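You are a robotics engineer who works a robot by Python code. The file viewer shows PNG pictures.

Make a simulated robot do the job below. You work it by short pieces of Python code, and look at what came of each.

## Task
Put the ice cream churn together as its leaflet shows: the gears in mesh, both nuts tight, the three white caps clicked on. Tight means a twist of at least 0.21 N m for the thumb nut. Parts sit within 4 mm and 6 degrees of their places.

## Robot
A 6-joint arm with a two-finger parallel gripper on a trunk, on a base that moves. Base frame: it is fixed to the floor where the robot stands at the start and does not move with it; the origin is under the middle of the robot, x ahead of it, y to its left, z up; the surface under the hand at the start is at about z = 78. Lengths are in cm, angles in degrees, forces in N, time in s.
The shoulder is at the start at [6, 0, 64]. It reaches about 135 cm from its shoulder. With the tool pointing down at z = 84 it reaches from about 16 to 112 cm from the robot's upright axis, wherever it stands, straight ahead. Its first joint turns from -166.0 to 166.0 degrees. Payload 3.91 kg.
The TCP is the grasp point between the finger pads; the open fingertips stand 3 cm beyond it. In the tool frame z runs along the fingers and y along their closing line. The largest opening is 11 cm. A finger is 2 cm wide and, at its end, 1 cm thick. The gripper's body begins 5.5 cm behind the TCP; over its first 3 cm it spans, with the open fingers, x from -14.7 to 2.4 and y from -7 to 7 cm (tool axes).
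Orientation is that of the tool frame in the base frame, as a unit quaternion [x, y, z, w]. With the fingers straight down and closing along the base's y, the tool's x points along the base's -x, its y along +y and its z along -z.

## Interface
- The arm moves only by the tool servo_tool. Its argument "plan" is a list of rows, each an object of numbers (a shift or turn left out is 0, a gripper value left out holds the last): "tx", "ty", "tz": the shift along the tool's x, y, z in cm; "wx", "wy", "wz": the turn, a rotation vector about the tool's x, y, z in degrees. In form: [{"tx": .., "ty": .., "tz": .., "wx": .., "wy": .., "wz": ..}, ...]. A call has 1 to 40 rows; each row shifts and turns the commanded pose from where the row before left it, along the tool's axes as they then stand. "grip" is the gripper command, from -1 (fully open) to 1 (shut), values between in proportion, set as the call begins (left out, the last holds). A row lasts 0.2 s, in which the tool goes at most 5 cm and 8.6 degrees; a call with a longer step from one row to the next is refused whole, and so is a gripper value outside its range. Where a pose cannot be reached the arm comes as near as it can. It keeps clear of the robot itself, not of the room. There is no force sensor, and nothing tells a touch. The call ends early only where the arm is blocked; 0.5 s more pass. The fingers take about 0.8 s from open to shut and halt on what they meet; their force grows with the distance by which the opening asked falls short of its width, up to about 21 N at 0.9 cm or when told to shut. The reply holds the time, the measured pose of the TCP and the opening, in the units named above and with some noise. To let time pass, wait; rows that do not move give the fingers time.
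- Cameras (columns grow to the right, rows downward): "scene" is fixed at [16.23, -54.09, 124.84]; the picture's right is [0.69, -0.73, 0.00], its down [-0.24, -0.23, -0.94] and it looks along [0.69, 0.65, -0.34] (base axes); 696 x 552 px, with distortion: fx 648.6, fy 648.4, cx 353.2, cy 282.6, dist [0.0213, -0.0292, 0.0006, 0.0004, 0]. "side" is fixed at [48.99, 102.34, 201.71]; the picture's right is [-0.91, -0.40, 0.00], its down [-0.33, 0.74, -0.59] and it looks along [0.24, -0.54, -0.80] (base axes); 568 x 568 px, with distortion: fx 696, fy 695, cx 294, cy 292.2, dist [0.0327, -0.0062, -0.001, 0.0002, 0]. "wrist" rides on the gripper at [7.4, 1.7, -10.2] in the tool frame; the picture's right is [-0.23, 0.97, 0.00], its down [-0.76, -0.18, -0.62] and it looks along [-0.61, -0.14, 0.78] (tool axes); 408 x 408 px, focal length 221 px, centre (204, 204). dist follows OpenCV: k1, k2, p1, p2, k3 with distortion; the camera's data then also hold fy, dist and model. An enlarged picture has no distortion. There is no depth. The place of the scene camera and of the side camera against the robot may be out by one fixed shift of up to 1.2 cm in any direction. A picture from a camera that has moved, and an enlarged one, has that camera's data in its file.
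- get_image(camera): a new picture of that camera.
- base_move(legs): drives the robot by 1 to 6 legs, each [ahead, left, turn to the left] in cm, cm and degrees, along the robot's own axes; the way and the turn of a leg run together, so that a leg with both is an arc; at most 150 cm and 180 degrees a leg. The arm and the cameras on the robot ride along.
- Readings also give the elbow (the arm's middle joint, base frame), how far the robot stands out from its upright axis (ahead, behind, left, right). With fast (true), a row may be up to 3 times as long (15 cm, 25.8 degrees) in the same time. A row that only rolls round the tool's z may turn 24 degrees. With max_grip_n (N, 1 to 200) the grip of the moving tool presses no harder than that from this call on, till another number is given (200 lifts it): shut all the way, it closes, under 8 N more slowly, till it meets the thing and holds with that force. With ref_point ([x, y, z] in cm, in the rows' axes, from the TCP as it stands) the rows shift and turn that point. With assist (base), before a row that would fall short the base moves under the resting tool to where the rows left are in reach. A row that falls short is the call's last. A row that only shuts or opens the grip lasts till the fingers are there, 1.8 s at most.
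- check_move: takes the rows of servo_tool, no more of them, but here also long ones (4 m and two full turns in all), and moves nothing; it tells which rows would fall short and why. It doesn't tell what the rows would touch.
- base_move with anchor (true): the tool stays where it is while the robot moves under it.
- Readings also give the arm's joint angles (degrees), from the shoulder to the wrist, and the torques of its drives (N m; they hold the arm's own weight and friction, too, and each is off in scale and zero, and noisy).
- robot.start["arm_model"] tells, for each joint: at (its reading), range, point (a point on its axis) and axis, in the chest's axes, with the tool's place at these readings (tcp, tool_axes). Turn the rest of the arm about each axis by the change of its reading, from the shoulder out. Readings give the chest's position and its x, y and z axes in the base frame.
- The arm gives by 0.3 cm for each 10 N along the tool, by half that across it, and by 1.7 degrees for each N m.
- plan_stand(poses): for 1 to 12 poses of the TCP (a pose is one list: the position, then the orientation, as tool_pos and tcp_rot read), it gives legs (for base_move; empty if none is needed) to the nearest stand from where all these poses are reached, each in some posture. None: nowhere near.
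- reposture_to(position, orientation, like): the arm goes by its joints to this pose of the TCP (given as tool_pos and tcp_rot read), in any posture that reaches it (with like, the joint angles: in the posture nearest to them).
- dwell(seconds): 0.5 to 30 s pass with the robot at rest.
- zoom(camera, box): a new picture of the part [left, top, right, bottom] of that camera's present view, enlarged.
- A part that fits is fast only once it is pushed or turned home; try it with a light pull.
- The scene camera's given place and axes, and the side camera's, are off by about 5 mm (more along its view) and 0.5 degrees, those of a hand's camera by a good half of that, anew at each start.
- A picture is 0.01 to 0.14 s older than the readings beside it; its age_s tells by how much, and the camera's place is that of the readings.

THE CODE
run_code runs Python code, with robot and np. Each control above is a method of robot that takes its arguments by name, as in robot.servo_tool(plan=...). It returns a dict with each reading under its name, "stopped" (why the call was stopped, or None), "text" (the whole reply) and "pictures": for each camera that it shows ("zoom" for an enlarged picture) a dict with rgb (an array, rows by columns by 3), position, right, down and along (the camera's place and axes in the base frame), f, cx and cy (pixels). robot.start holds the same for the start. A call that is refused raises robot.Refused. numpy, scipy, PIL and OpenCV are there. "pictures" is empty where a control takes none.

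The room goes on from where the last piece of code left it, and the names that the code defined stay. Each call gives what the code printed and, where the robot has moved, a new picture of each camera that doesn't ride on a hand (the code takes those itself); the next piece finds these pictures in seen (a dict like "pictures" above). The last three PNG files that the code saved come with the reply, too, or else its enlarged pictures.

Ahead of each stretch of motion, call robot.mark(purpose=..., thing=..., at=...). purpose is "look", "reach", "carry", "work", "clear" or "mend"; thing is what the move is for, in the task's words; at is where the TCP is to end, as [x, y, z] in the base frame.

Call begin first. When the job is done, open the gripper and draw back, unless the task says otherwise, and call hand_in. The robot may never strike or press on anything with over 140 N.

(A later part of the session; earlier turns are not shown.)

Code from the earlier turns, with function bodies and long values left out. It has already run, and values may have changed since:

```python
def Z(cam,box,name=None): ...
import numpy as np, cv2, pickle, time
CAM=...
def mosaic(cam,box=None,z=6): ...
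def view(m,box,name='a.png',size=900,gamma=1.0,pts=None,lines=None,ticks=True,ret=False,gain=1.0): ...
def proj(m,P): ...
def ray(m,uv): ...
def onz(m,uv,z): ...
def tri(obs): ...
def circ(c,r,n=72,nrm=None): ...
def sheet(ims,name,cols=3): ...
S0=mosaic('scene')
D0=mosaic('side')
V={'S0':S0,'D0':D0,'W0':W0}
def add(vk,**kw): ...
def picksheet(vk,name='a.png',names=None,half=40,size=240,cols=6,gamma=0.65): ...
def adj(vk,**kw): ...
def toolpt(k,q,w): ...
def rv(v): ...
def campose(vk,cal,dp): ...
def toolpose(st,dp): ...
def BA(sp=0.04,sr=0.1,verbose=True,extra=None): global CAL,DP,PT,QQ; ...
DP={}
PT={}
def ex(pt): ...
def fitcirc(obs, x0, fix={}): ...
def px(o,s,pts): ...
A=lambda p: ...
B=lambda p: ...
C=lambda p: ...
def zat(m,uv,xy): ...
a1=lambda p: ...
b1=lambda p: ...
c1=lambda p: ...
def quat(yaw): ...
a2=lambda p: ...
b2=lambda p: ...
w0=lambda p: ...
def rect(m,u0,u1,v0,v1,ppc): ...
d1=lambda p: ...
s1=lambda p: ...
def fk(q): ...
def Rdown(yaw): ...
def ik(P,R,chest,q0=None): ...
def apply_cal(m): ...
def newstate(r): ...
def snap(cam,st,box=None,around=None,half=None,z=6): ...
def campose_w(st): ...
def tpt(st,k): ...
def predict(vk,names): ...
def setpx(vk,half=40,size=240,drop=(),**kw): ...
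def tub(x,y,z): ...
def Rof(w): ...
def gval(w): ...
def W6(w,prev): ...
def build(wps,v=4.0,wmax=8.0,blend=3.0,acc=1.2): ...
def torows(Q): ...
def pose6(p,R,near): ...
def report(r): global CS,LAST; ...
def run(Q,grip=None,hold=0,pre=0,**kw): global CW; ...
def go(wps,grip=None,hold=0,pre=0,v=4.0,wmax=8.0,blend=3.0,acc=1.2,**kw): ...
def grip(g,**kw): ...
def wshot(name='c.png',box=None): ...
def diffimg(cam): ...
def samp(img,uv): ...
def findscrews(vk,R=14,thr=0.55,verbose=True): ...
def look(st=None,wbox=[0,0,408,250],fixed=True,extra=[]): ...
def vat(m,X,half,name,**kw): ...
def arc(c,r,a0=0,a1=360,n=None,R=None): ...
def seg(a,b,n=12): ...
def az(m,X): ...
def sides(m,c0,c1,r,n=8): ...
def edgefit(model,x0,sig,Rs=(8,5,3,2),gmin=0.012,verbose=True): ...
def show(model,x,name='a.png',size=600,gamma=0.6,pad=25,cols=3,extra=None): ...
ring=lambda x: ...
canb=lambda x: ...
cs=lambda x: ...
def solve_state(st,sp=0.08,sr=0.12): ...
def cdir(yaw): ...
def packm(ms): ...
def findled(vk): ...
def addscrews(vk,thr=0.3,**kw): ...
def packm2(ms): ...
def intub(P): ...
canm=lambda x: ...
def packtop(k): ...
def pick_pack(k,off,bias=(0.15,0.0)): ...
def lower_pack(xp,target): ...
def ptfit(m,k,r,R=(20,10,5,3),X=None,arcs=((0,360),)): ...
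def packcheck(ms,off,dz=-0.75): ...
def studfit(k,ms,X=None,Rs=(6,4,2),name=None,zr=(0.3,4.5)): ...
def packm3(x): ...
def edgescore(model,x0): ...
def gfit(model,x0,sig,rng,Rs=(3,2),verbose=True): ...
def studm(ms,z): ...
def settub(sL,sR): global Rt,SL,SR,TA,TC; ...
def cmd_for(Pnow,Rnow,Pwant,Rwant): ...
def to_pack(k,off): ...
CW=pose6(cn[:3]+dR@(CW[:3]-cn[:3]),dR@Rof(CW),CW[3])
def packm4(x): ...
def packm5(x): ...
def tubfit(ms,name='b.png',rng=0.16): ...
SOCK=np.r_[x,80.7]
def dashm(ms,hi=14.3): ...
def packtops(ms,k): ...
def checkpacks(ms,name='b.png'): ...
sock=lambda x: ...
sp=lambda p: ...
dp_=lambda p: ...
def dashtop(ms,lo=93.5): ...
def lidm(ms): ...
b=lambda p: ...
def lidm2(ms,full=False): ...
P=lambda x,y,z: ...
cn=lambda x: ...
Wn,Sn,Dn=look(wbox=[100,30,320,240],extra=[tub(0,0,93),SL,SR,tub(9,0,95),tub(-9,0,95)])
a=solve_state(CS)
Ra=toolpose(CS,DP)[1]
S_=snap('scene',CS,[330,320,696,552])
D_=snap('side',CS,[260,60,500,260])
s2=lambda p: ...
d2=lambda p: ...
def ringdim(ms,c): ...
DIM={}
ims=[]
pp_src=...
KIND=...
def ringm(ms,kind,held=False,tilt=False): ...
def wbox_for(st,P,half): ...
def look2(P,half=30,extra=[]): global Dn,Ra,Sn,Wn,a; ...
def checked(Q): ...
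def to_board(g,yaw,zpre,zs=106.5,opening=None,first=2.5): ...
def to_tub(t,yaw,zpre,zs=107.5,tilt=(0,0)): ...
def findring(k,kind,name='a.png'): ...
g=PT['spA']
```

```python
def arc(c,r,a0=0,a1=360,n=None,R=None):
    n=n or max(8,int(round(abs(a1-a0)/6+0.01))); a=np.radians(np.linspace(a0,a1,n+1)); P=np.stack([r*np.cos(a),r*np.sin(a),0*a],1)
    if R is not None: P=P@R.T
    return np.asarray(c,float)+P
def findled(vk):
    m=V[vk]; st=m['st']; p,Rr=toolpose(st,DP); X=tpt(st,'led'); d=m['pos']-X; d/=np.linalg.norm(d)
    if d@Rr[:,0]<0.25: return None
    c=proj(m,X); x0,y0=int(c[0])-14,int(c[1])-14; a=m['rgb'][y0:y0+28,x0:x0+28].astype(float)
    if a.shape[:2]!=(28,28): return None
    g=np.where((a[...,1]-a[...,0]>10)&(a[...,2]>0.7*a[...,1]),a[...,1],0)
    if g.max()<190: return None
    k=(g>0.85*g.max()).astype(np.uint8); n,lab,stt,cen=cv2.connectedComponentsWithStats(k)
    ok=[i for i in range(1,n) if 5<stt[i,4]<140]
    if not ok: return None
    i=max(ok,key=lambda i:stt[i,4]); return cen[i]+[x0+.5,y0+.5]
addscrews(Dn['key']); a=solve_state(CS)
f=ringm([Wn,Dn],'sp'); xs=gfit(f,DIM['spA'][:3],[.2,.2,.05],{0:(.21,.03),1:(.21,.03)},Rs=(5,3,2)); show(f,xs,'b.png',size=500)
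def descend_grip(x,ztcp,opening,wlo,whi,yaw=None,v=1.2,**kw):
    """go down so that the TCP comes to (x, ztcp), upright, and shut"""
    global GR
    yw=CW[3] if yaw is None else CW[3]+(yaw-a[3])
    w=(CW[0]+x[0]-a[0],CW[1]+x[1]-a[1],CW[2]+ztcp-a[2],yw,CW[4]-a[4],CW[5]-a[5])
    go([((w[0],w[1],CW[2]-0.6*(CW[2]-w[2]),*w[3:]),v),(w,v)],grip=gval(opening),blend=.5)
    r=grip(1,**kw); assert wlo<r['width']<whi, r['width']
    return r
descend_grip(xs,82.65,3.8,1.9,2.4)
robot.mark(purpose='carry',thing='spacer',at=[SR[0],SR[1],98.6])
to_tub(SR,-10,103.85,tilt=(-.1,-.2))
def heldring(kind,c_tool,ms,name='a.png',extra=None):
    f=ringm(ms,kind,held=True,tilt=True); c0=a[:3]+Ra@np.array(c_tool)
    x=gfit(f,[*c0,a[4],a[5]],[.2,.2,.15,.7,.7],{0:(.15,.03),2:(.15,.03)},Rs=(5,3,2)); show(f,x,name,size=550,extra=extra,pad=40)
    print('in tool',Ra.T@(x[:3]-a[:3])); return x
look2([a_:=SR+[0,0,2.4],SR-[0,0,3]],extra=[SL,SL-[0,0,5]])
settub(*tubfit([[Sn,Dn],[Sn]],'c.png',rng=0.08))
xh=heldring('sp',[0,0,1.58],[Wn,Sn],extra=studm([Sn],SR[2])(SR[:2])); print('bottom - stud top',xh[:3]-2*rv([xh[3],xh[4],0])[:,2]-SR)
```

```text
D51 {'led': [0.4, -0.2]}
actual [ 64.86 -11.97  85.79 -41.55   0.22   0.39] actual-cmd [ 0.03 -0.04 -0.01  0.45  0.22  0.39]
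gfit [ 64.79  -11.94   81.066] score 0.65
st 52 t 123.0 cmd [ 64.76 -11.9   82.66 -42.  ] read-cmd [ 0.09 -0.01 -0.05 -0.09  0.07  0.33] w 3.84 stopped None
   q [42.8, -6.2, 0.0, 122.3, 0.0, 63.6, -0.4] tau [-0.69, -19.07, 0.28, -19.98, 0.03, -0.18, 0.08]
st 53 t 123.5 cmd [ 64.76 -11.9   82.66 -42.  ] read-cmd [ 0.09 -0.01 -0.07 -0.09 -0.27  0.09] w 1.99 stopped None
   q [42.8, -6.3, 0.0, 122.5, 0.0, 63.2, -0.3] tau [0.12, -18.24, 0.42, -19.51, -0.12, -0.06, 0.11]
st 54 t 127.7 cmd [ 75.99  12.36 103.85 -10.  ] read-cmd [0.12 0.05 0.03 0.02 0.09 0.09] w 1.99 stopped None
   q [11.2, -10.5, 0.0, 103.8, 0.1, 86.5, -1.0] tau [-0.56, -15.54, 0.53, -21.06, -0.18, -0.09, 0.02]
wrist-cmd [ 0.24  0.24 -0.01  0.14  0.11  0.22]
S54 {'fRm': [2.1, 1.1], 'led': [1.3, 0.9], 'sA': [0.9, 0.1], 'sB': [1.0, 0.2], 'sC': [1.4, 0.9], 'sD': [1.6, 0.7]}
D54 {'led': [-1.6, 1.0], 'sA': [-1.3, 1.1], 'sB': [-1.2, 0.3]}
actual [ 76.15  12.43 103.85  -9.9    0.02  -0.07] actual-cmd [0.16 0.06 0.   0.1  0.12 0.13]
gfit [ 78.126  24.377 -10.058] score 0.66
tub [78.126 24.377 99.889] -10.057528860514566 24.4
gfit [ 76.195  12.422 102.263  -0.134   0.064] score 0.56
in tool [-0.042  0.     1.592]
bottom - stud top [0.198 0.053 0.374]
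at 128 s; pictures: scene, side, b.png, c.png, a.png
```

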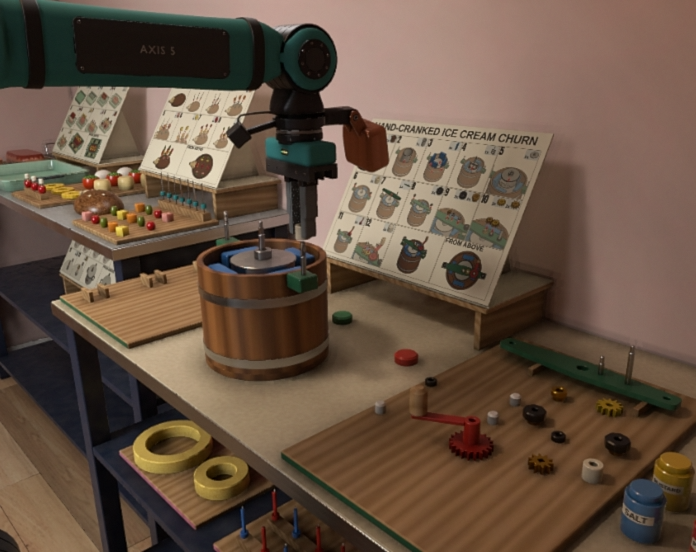

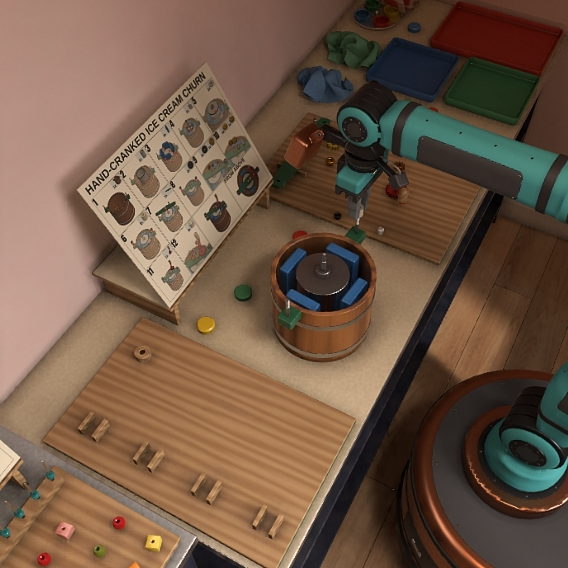

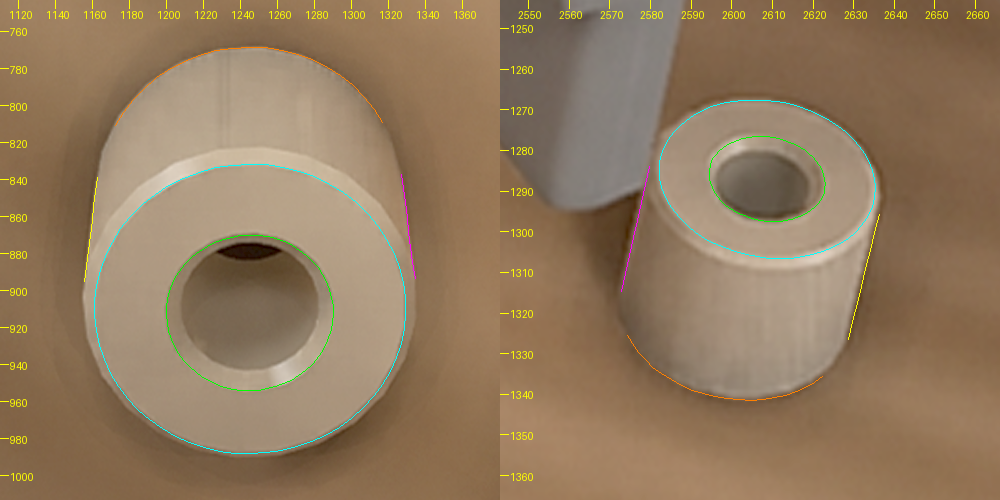

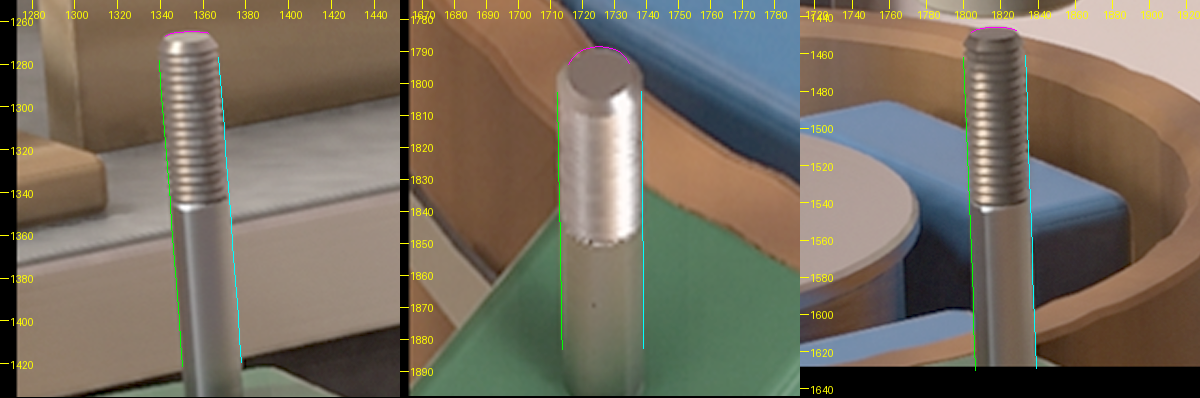

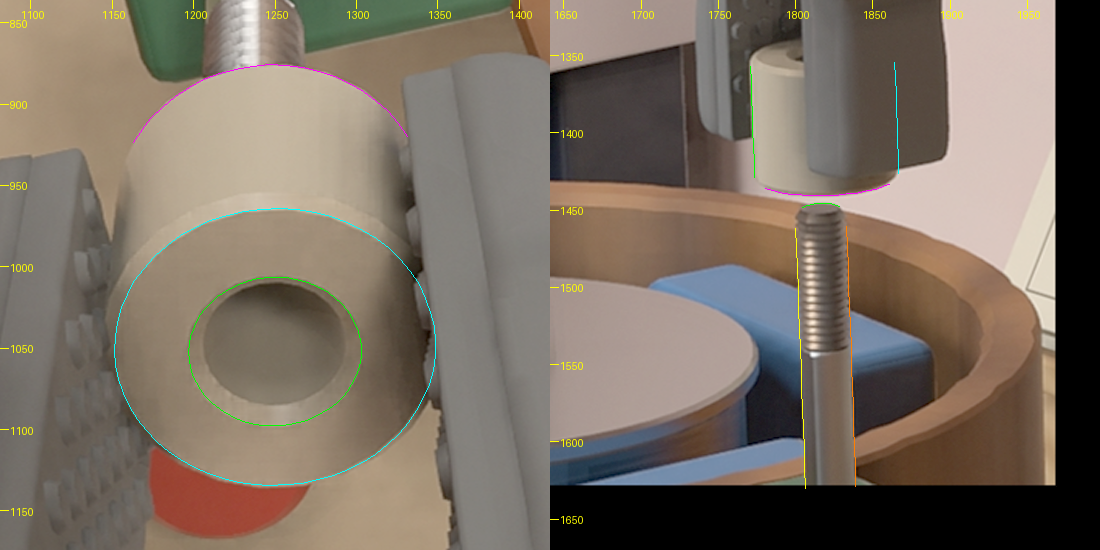

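```python
def insert(d,gap,depth,enter=0.7,v2=1.0,press=0.05,tilt=(0,0),dyaw=0):
    """d: xy correction; gap: way down to first engagement; depth: whole way down"""
    z0=CW[2]; x,y=CW[0]+d[0],CW[1]+d[1]; o=(CW[3]+dyaw,CW[4]+tilt[0],CW[5]+tilt[1]); ez=a[2]-CW[2]
    r=go([((x,y,z0-0.25*gap,*o),0.25),((x,y,z0-gap-enter),0.35)],blend=0.08)
    e=r['tool_pos'][2]-CW[2]-ez
    assert e<0.3 and r['stopped'] is None, ('held up by',e)
    if depth>gap+enter: r=go([((x,y,z0-depth-press),v2)])
    return r
bot=xh[:3]-2*rv([xh[3],xh[4],0])[:,2]
r=insert(SR[:2]-bot[:2],bot[2]-SR[2],bot[2]-95.0)
look2([SR-[0,0,3],SR],extra=[SL,SL-[0,0,5]])
xh=heldring('sp',[0,0,1.58],[Wn,Sn]); print('bottom',xh[:3]-[0,0,2],SR)
```

```text
st 55 t 129.0 cmd [ 75.8   12.31 102.78 -10.  ] read-cmd [ 0.09 -0.12  0.    0.13  0.33  0.18] w 1.99 stopped None
   q [11.5, -10.7, 0.0, 105.1, 0.2, 85.4, -1.3] tau [0.83, -14.66, 0.32, -20.67, -0.7, -0.12, 0.04]
st 56 t 130.6 cmd [ 75.8   12.31  98.54 -10.  ] read-cmd [ 0.12 -0.07  0.03  0.13  0.21  0.19] w 1.98 stopped None
   q [11.4, -10.6, 0.0, 109.4, 0.1, 81.0, -1.2] tau [1.56, -14.2, -0.23, -20.08, -0.72, -0.22, 0.1]
wrist-cmd [0.23 0.22 0.03 0.16 0.31 0.3 ]
S56 {'fRm': [-0.7, 0.6], 'led': [-1.9, 0.6], 'sA': [-1.9, -0.0], 'sB': [-1.9, -0.1], 'sC': [-1.9, 0.4], 'sD': [-2.0, 0.4]}
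D56 {'led': [-1.3, 2.2]}
actual [75.93 12.32 98.55 -9.85  0.16  0.01] actual-cmd [0.14 0.01 0.01 0.15 0.26 0.21]
gfit [75.959 12.327 96.994  0.103  0.042] score 0.51
in tool [-0.027  0.003  1.554]
bottom [75.959 12.327 94.994] [75.995 12.364 99.889]
at 131 s; pictures: scene, side, a.png
```

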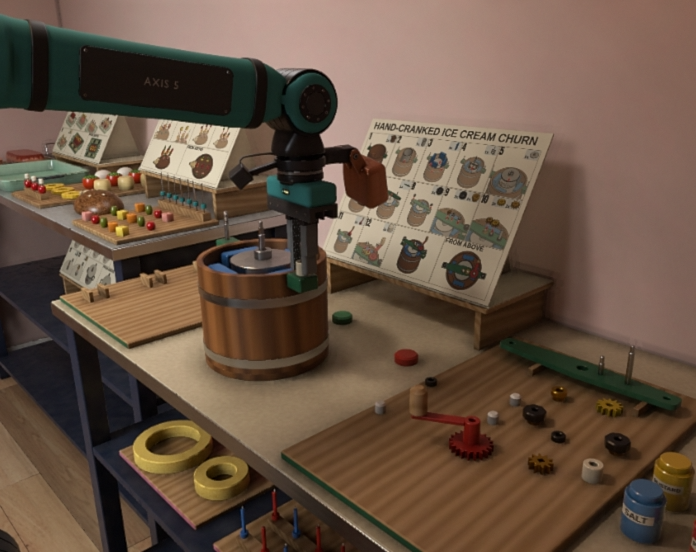

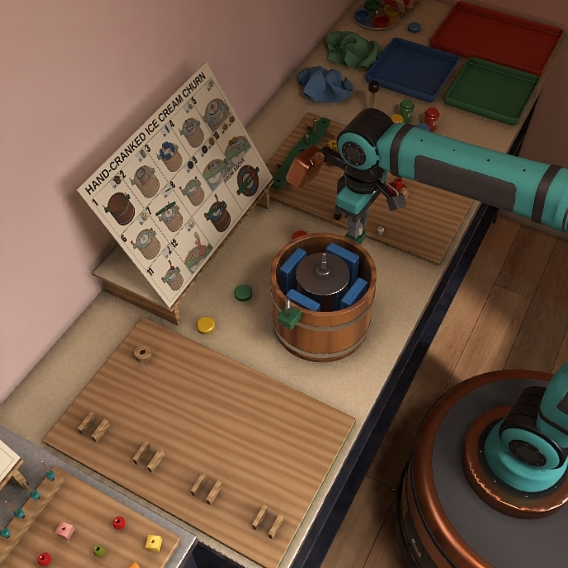

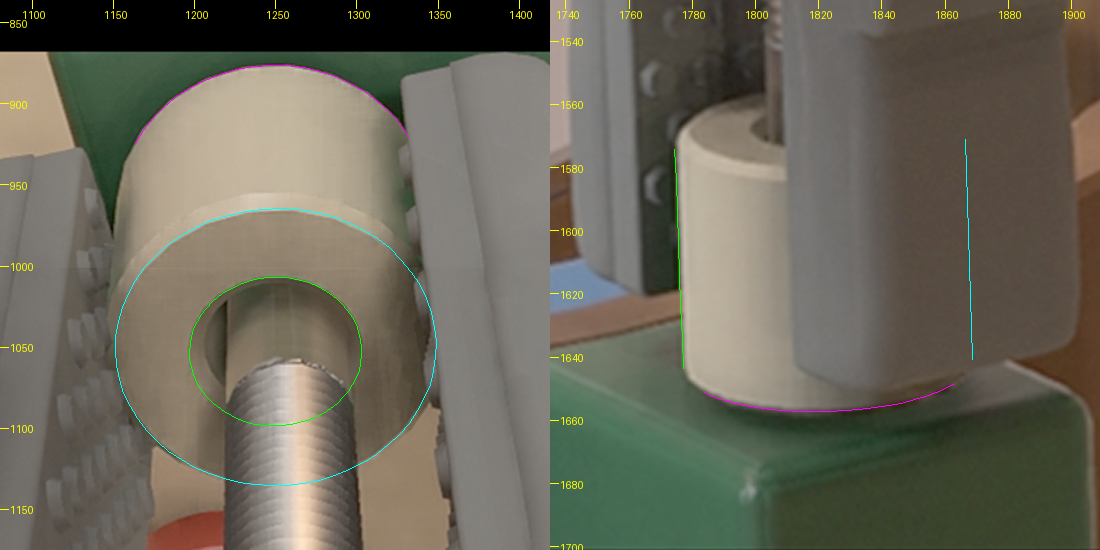

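```python
robot.mark(purpose='clear',thing='spacer',at=[CW[0],CW[1],106])
grip(gval(3.9))
g=PT['spB']
robot.mark(purpose='reach',thing='spacer',at=[g[0],g[1],82.65])
to_board(g,-8,85.8,zs=105.5)
xs=findring('spB','sp','b.png')
assert np.linalg.norm(xs-PT['spB'])<0.2
descend_grip(xs,82.65,3.8,1.9,2.4)
robot.mark(purpose='carry',thing='spacer',at=[SL[0],SL[1],98.6])
to_tub(SL-[.1,.05,0],-10,103.9,tilt=(-.1,-.2))
look2([SL+[0,0,2.4],SL-[0,0,3]],extra=[SR,SR-[0,0,3]])
STUD_SHORT=True
settub(*tubfit([[Sn],[Sn]],'c.png',rng=0.04))
xh=heldring('sp',[0,0,1.58],[Wn,Sn],extra=studm([Sn,Wn],SL[2])(SL[:2])); print('bottom - stud top',xh[:3]-2*rv([xh[3],xh[4],0])[:,2]-SL)
```

```text
st 57 t 131.3 cmd [ 75.8   12.31  98.54 -10.  ] read-cmd [ 0.03 -0.21  0.07  0.13  0.21  0.19] w 3.89 stopped None
   q [11.5, -10.5, 0.0, 109.4, 0.1, 81.0, -1.3] tau [0.3, -15.51, 0.35, -20.59, -0.09, -0.07, 0.04]
st 58 t 136.2 cmd [ 80.02 -30.52  85.8   -8.  ] read-cmd [ 0.15  0.06 -0.1  -0.02  0.23 -0.02] w 3.89 stopped None
   q [45.4, 15.2, 0.0, 93.7, 0.3, 70.9, -37.2] tau [-0.01, -41.07, -0.14, -19.97, -0.06, -0.12, 0.07]
wrist-cmd [ 0.36  0.21 -0.12  0.02  0.16  0.03]
S58 {'led': [2.1, -1.8], 'sA': [1.9, -2.1], 'sB': [2.5, -1.7], 'sC': [2.4, -2.0], 'sD': [2.3, -2.0]}
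D58 {}
actual [ 80.25 -30.46  85.71  -8.     0.23  -0.  ] actual-cmd [ 0.22  0.06 -0.09 -0.    0.23 -0.  ]
gfit [ 79.959 -30.547  81.114] score 0.54
vs start [-0.063 -0.026  0.053]
st 59 t 137.4 cmd [ 79.74 -30.61  82.74  -8.  ] read-cmd [ 0.23  0.06 -0.01 -0.02 -0.1   0.14] w 3.8 stopped None
   q [45.5, 15.7, 0.0, 96.3, -0.2, 67.6, -37.1] tau [-0.3, -41.12, 0.06, -20.18, 0.09, -0.06, 0.08]
st 60 t 138.2 cmd [ 79.74 -30.61  82.74  -8.  ] read-cmd [ 0.25  0.04  0.02 -0.02 -0.1   0.14] w 2.07 stopped None
   q [45.5, 15.8, 0.0, 96.2, -0.2, 67.8, -37.1] tau [-0.62, -41.27, 0.05, -19.69, -0.02, -0.09, 0.09]
st 61 t 144.4 cmd [ 80.16  36.34 103.9  -10.  ] read-cmd [ 0.15 -0.08  0.21  0.13 -0.01  0.21] w 2.07 stopped None
   q [-15.5, -5.4, 0.0, 98.9, 0.0, 86.6, 25.7] tau [0.28, -20.97, 0.89, -20.93, -0.05, -0.02, 0.02]
wrist-cmd [ 0.19  0.1   0.02  0.19 -0.02  0.52]
S61 {'fRp': [-1.1, 3.8], 'fRm': [-0.9, 4.0], 'led': [-0.8, 3.5], 'sA': [-0.9, 3.1], 'sB': [-1.1, 3.1], 'sC': [-1.1, 3.5], 'sD': [-1.2, 3.6]}
D61 {'led': [0.7, 3.0], 'sA': [1.0, 2.8], 'sD': [0.9, 2.8]}
actual [ 80.27  36.28 104.02  -9.86  -0.09   0.11] actual-cmd [ 0.11 -0.06  0.12  0.14  0.01  0.31]
gfit [ 78.126  24.378 -10.066] score 0.59
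tub [78.126 24.378 99.889] -10.066490799250076 24.399999999999995
gfit [ 80.324  36.266 102.449  -0.129  -0.235] score 0.58
in tool [-0.061 -0.     1.566]
bottom - stud top [ 0.074 -0.128  0.56 ]
at 144 s; pictures: scene, side, b.png, c.png, a.png
```

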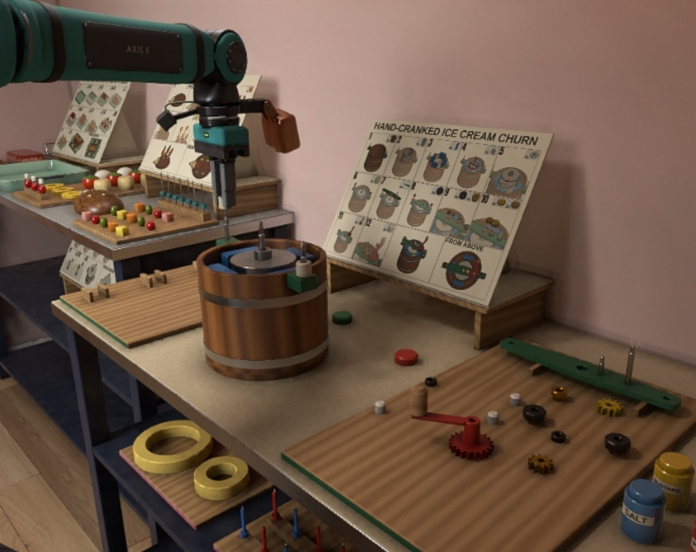

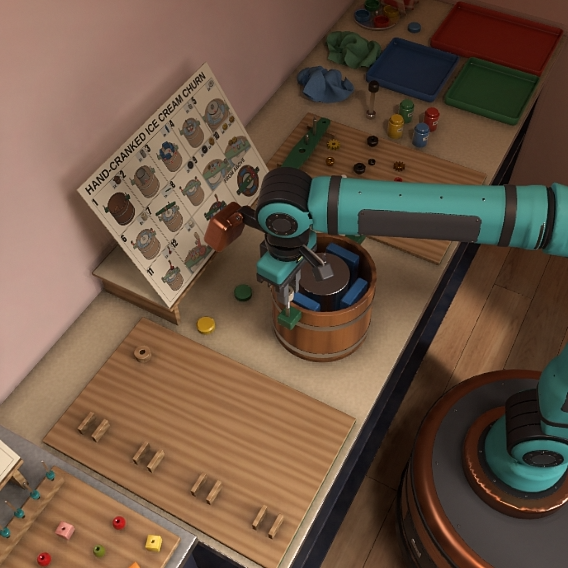

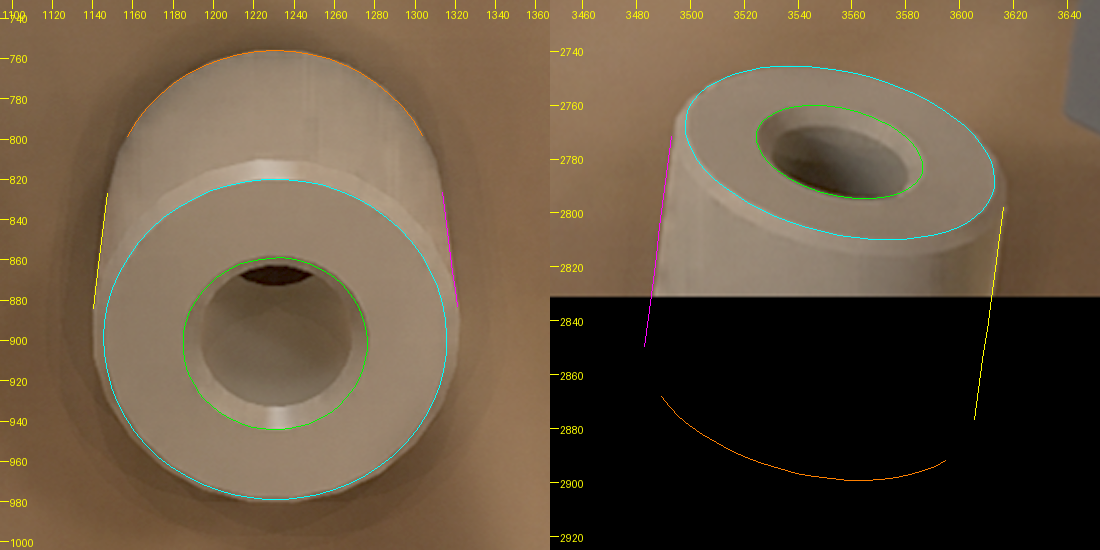

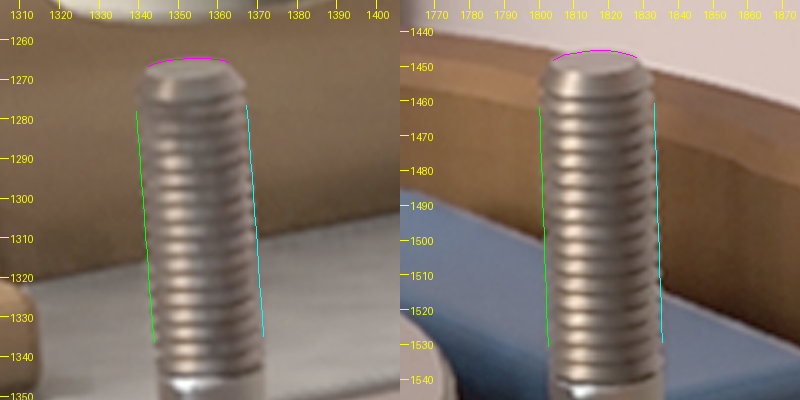

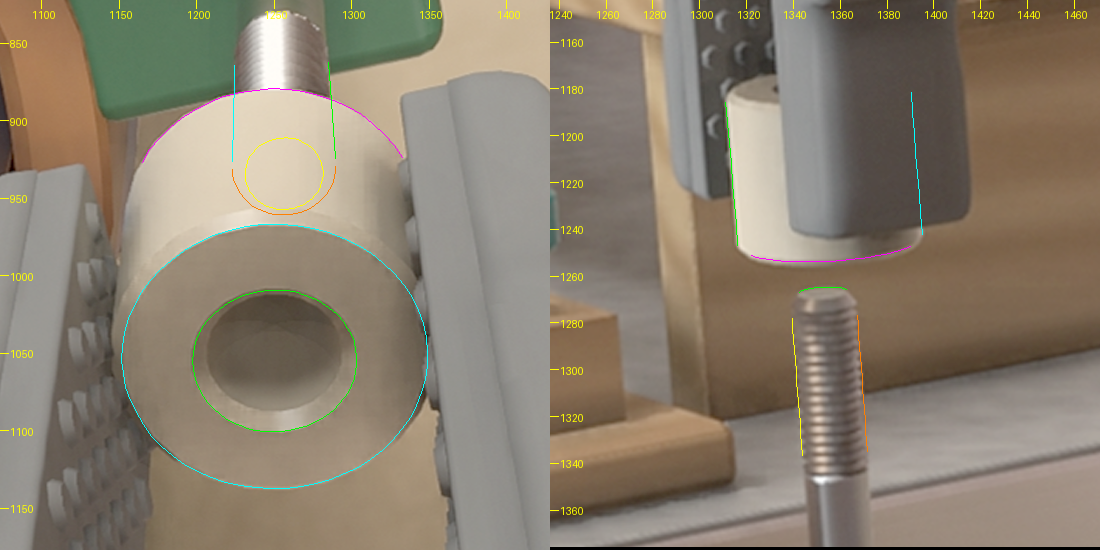

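```python
bot=xh[:3]-2*rv([xh[3],xh[4],0])[:,2]
r=insert(SL[:2]-bot[:2],bot[2]-SL[2],bot[2]-0.04-95.0)
look2([SL-[0,0,3],SL],extra=[SR,SR-[0,0,5]])
xh=heldring('sp',[0,0,1.58],[Wn,Sn,Dn]); print('bottom',xh[:3]-[0,0,2],SL)
view(S_,[2950,1980,4150,2520],'b.png',size=1500,gamma=0.6,ticks=2)
view(D0,[1600,660,2020,1160],'c.png',size=1000,gamma=0.6,ticks=2)
```

```text
st 62 t 145.7 cmd [ 80.08  36.47 102.64 -10.  ] read-cmd [ 0.09 -0.07  0.07  0.13 -0.01  0.21] w 2.07 stopped None
   q [-15.6, -5.5, 0.0, 100.4, -0.1, 85.1, 25.9] tau [0.5, -20.6, -0.03, -21.13, -0.11, -0.05, 0.09]
st 63 t 147.2 cmd [ 80.08  36.47  98.44 -10.  ] read-cmd [ 0.07 -0.03  0.09  0.13 -0.02  0.1 ] w 2.07 stopped None
   q [-15.7, -5.4, 0.0, 104.7, -0.1, 80.7, 26.0] tau [-0.68, -19.58, 0.72, -18.83, 0.11, 0.17, 0.02]
wrist-cmd [ 0.11  0.16 -0.1   0.16  0.07  0.34]
S63 {'fRm': [-0.6, 3.6], 'led': [-0.8, 3.3], 'sA': [-0.7, 2.9], 'sB': [-0.7, 2.8], 'sC': [-1.0, 2.7], 'sD': [-0.8, 2.9]}
D63 {'led': [0.4, 2.8], 'sA': [0.9, 2.4], 'sB': [0.5, 2.9], 'sD': [0.6, 2.8]}
actual [80.12 36.46 98.44 -9.86 -0.1  -0.02] actual-cmd [ 0.04 -0.    0.    0.14  0.    0.18]
gfit [80.176 36.449 96.868  0.013 -0.153] score 0.50
in tool [-0.06  -0.002  1.574]
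bottom [80.176 36.449 94.868] [80.258 36.39  99.889]
b.png origin 2950 1980 scale 1.2500
c.png origin 1600 660 scale 2.0000
at 147 s; pictures: scene, side, a.png, b.png, c.png
```

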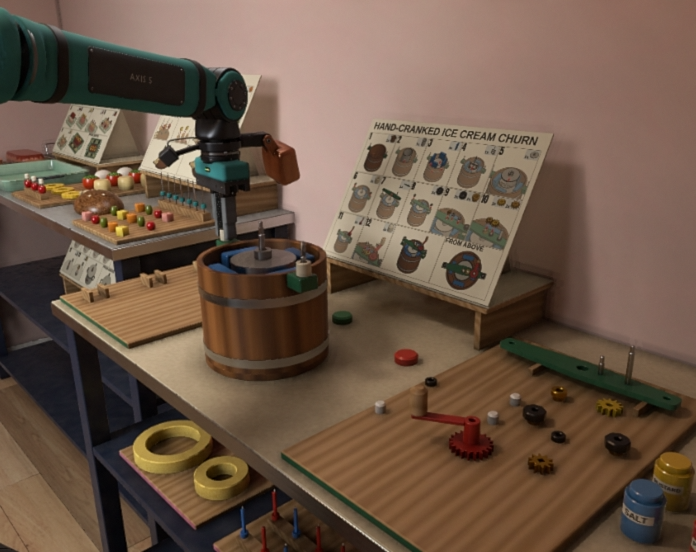

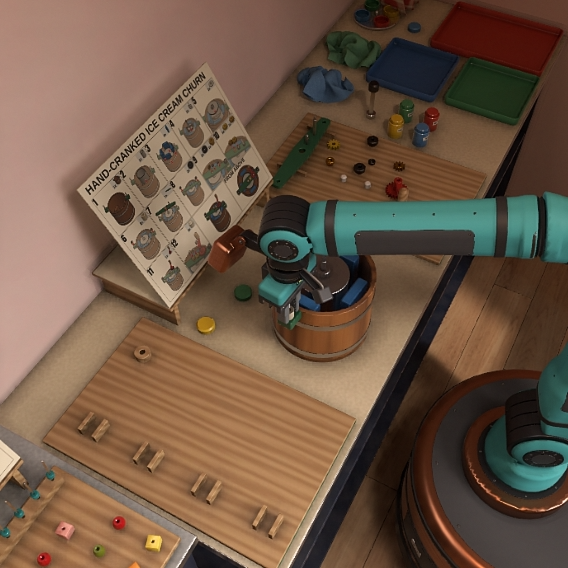

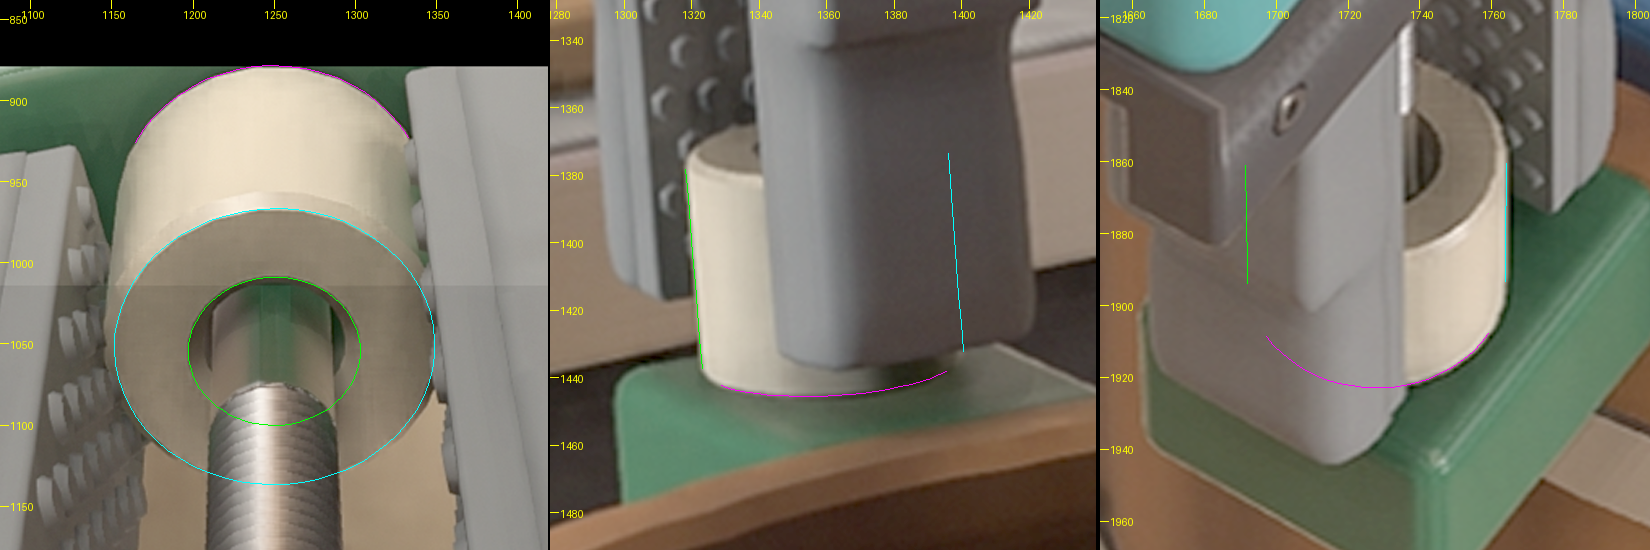

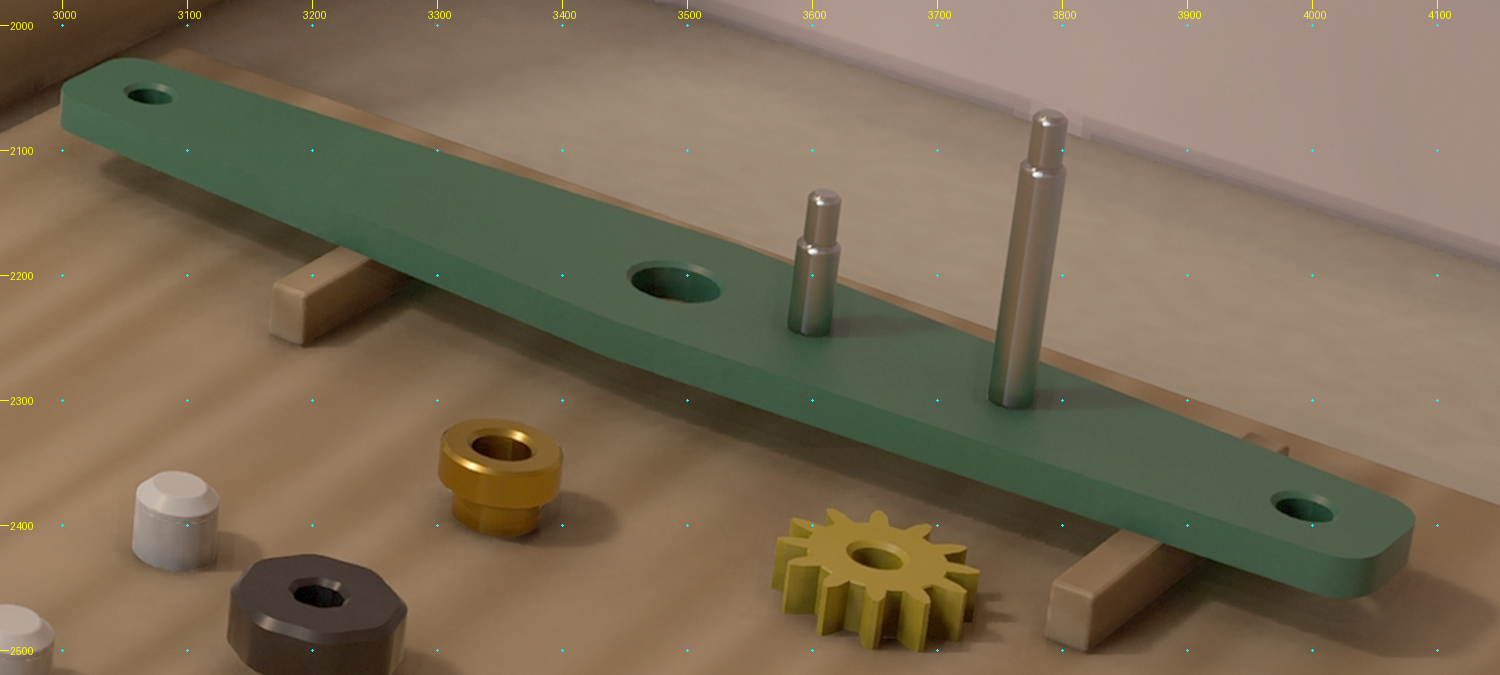

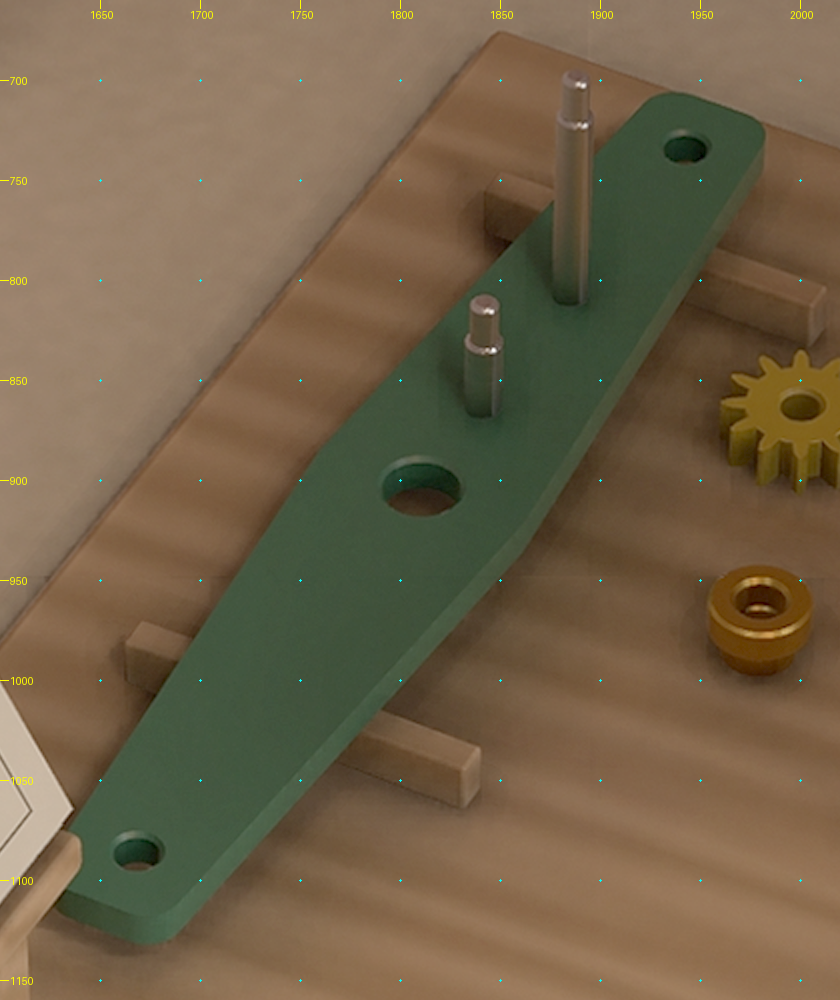

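```python
robot.mark(purpose='clear',thing='spacer',at=[CW[0],CW[1],106])
grip(gval(3.9))
g=PT['brC']; BY=np.degrees(np.arctan2(*(PT['brL']-PT['brR'])[[1,0]])); print(BY)
robot.mark(purpose='reach',thing='bridge',at=[g[0],g[1],82.7])
Q=checked(build([((CW[0],CW[1],102),2.5),(CW[0],CW[1],107),(82,5,107,-60),(g[0]-.15,g[1],101,BY-180,-.1,-.15),((g[0]-.15,g[1],86.3),3.0)],blend=[.5,2,8,7],v=4.5,wmax=8.2)); print(len(Q))
r=run(Q,grip=gval(6.6))
look2([g,PT['pin1'],PT['pin2'],g+[0,6,0]],half=45,extra=[PT['brL'],PT['brR']])
view(Wn,[800,200,1700,1400],'a.png',size=1000,gamma=0.6,pts=proj(Wn,[g,PT['pin1'],PT['pin2']]),ticks=2)
```

```text
st 64 t 147.7 cmd [ 80.08  36.47  98.44 -10.  ] read-cmd [ 0.07  0.02 -0.03  0.13 -0.01  0.21] w 3.9 stopped None
   q [-15.8, -5.4, 0.0, 104.8, -0.1, 80.6, 26.1] tau [-0.61, -20.87, -0.03, -21.81, -0.04, 0.04, 0.0]
85.69722934996625
25
st 65 t 153.6 cmd [101.51 -19.26  86.3  -94.3 ] read-cmd [-0.01  0.08  0.02  0.01  0.17 -0.1 ] w 6.6 stopped None
   q [29.5, 24.9, 0.0, 78.8, 0.2, 75.9, 65.0] tau [-0.32, -50.21, 0.31, -21.17, -0.37, 0.09, 0.11]
wrist-cmd [ 0.21  0.13 -0.01 -0.    0.3  -0.02]
S65 {'fRp': [1.5, 0.5], 'fRm': [1.7, 0.5]}
D65 {'led': [-1.9, 0.6], 'sB': [-1.6, 0.5], 'sC': [-1.7, 0.2], 'sD': [-1.7, 0.2]}
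actual [101.57 -19.18  86.28 -94.28   0.11  -0.21] actual-cmd [ 0.07  0.08 -0.02  0.02  0.21 -0.06]
a.png origin 800 200 scale 0.8333
at 154 s; pictures: scene, side, a.png
```

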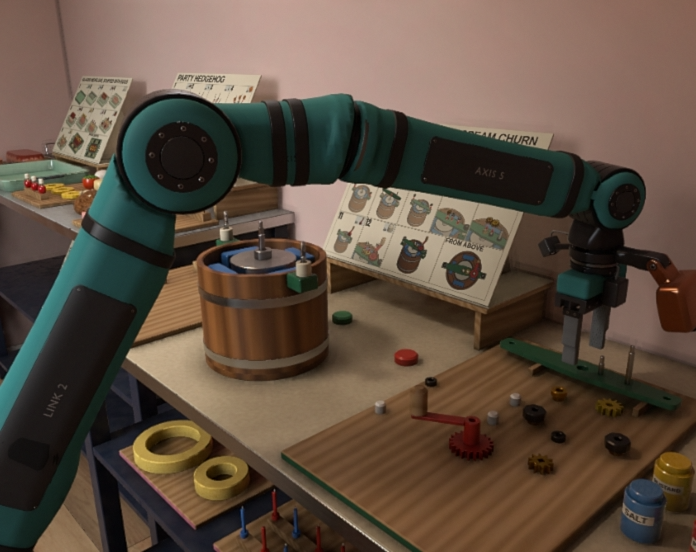

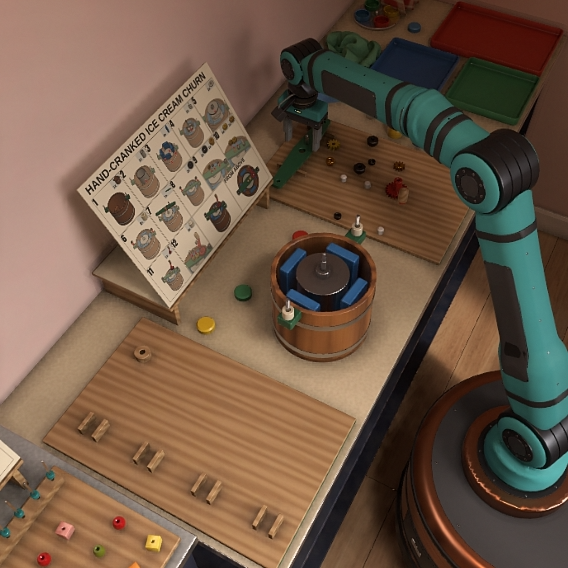

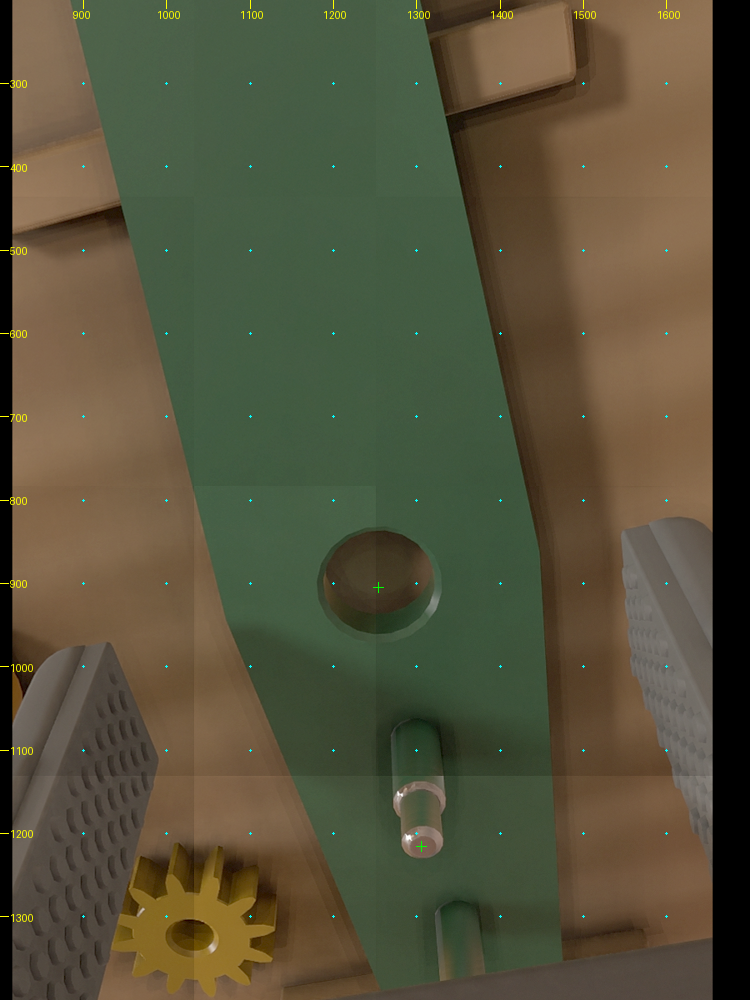

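```python
def brpose(x): return np.array(x[:3]), rv([x[4],x[5],0])@rv([0,0,x[3]])
def brm(ms,D,held=False,holes=True):
    w0,w1,th,rcc,rce,p1,p2=D
    def f(x):
        c,R=brpose(x); u=R[:,2]; P=lambda X,Y,Z=0: c+R@np.array([X,Y,Z]); out=[]; hw=lambda y:w0+(w1-w0)*abs(y)/12.2
        for m in ms:
            d=R.T@(m['pos']-c); w=m['cam']=='wrist'
            for sy in (1,-1):
                if w and sy<0 and held: continue
                y0=1.3 if held else .3; y1=(7.5 if sy>0 else 6) if w else 12.3
                for sx in (1,-1):
                    z=-th if (sx*d[0]>2.4) else 0
                    out.append((m,seg(P(sx*hw(y0),sy*y0,z),P(sx*hw(y1),sy*y1,z),22)))
                if not w and holes: out.append((m,arc(P(0,sy*12.2),rce,R=R,n=30)))
            if holes and (w or not held): out.append((m,arc(c,rcc,R=R)))
            for y,h in ((-2.75,p1),(-6.75,p2)):
                if w and y<-3: continue
                out+=[(m,L) for L in sides(m,P(0,y,.2),P(0,y,h-1.15),0.4,n=10)]+[(m,L) for L in sides(m,P(0,y,h-.9),P(0,y,h-.15),0.3,n=5)]
                out+=[(m,arc(P(0,y,h),0.2,R=R,n=16))]
        return out
    return f
f=lambda x:brm([Wn,S_,D0],x[4:])([*x[:4],0,0])
xb=edgefit(f,[*g,BY-90,2.4,1.57,0.85,0.93,0.55,2.85,5.85],[.1,.1,.05,.5,.1,.1,.15,.05,.05,.05,.05],Rs=(8,5,3,2)); show(f,xb,size=650); BD=xb[4:]
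snap('scene',CS,around=[SL,SR,SR-[0,0,5],tub(0,0,101)],half=5); snap('side',CS,around=[SL-[0,0,5],SR,tub(0,0,101)],half=5)
settub(*tubfit([[Sn,Dn],[Sn,Dn]],'c.png',rng=0.12))
ft=dashtop([Sn,Dn],lo=96.2); xt=gfit(ft,[*SOCK[:2],100.53,0,0],[.2,.2,.05,.5,.5],{0:(.21,.03),1:(.21,.03)}); show(ft,xt,'b.png',size=450); print('dasher tip in tub',intub(xt[:3]))
```

```text
fit [101.672 -19.256  81.02   -4.381   2.411   1.531   0.697   0.829   0.458   2.98    5.969] used 717/806 med err 0.27
gfit [ 78.133  24.393 -10.06 ] score 0.63
tub [78.133 24.393 99.889] -10.060342196113893 24.4
gfit [ 78.197  24.385 100.505   0.267   0.007] score 0.66
dasher tip in tub [  0.065   0.003 100.505]
at 154 s; pictures: a.png, c.png, b.png
```

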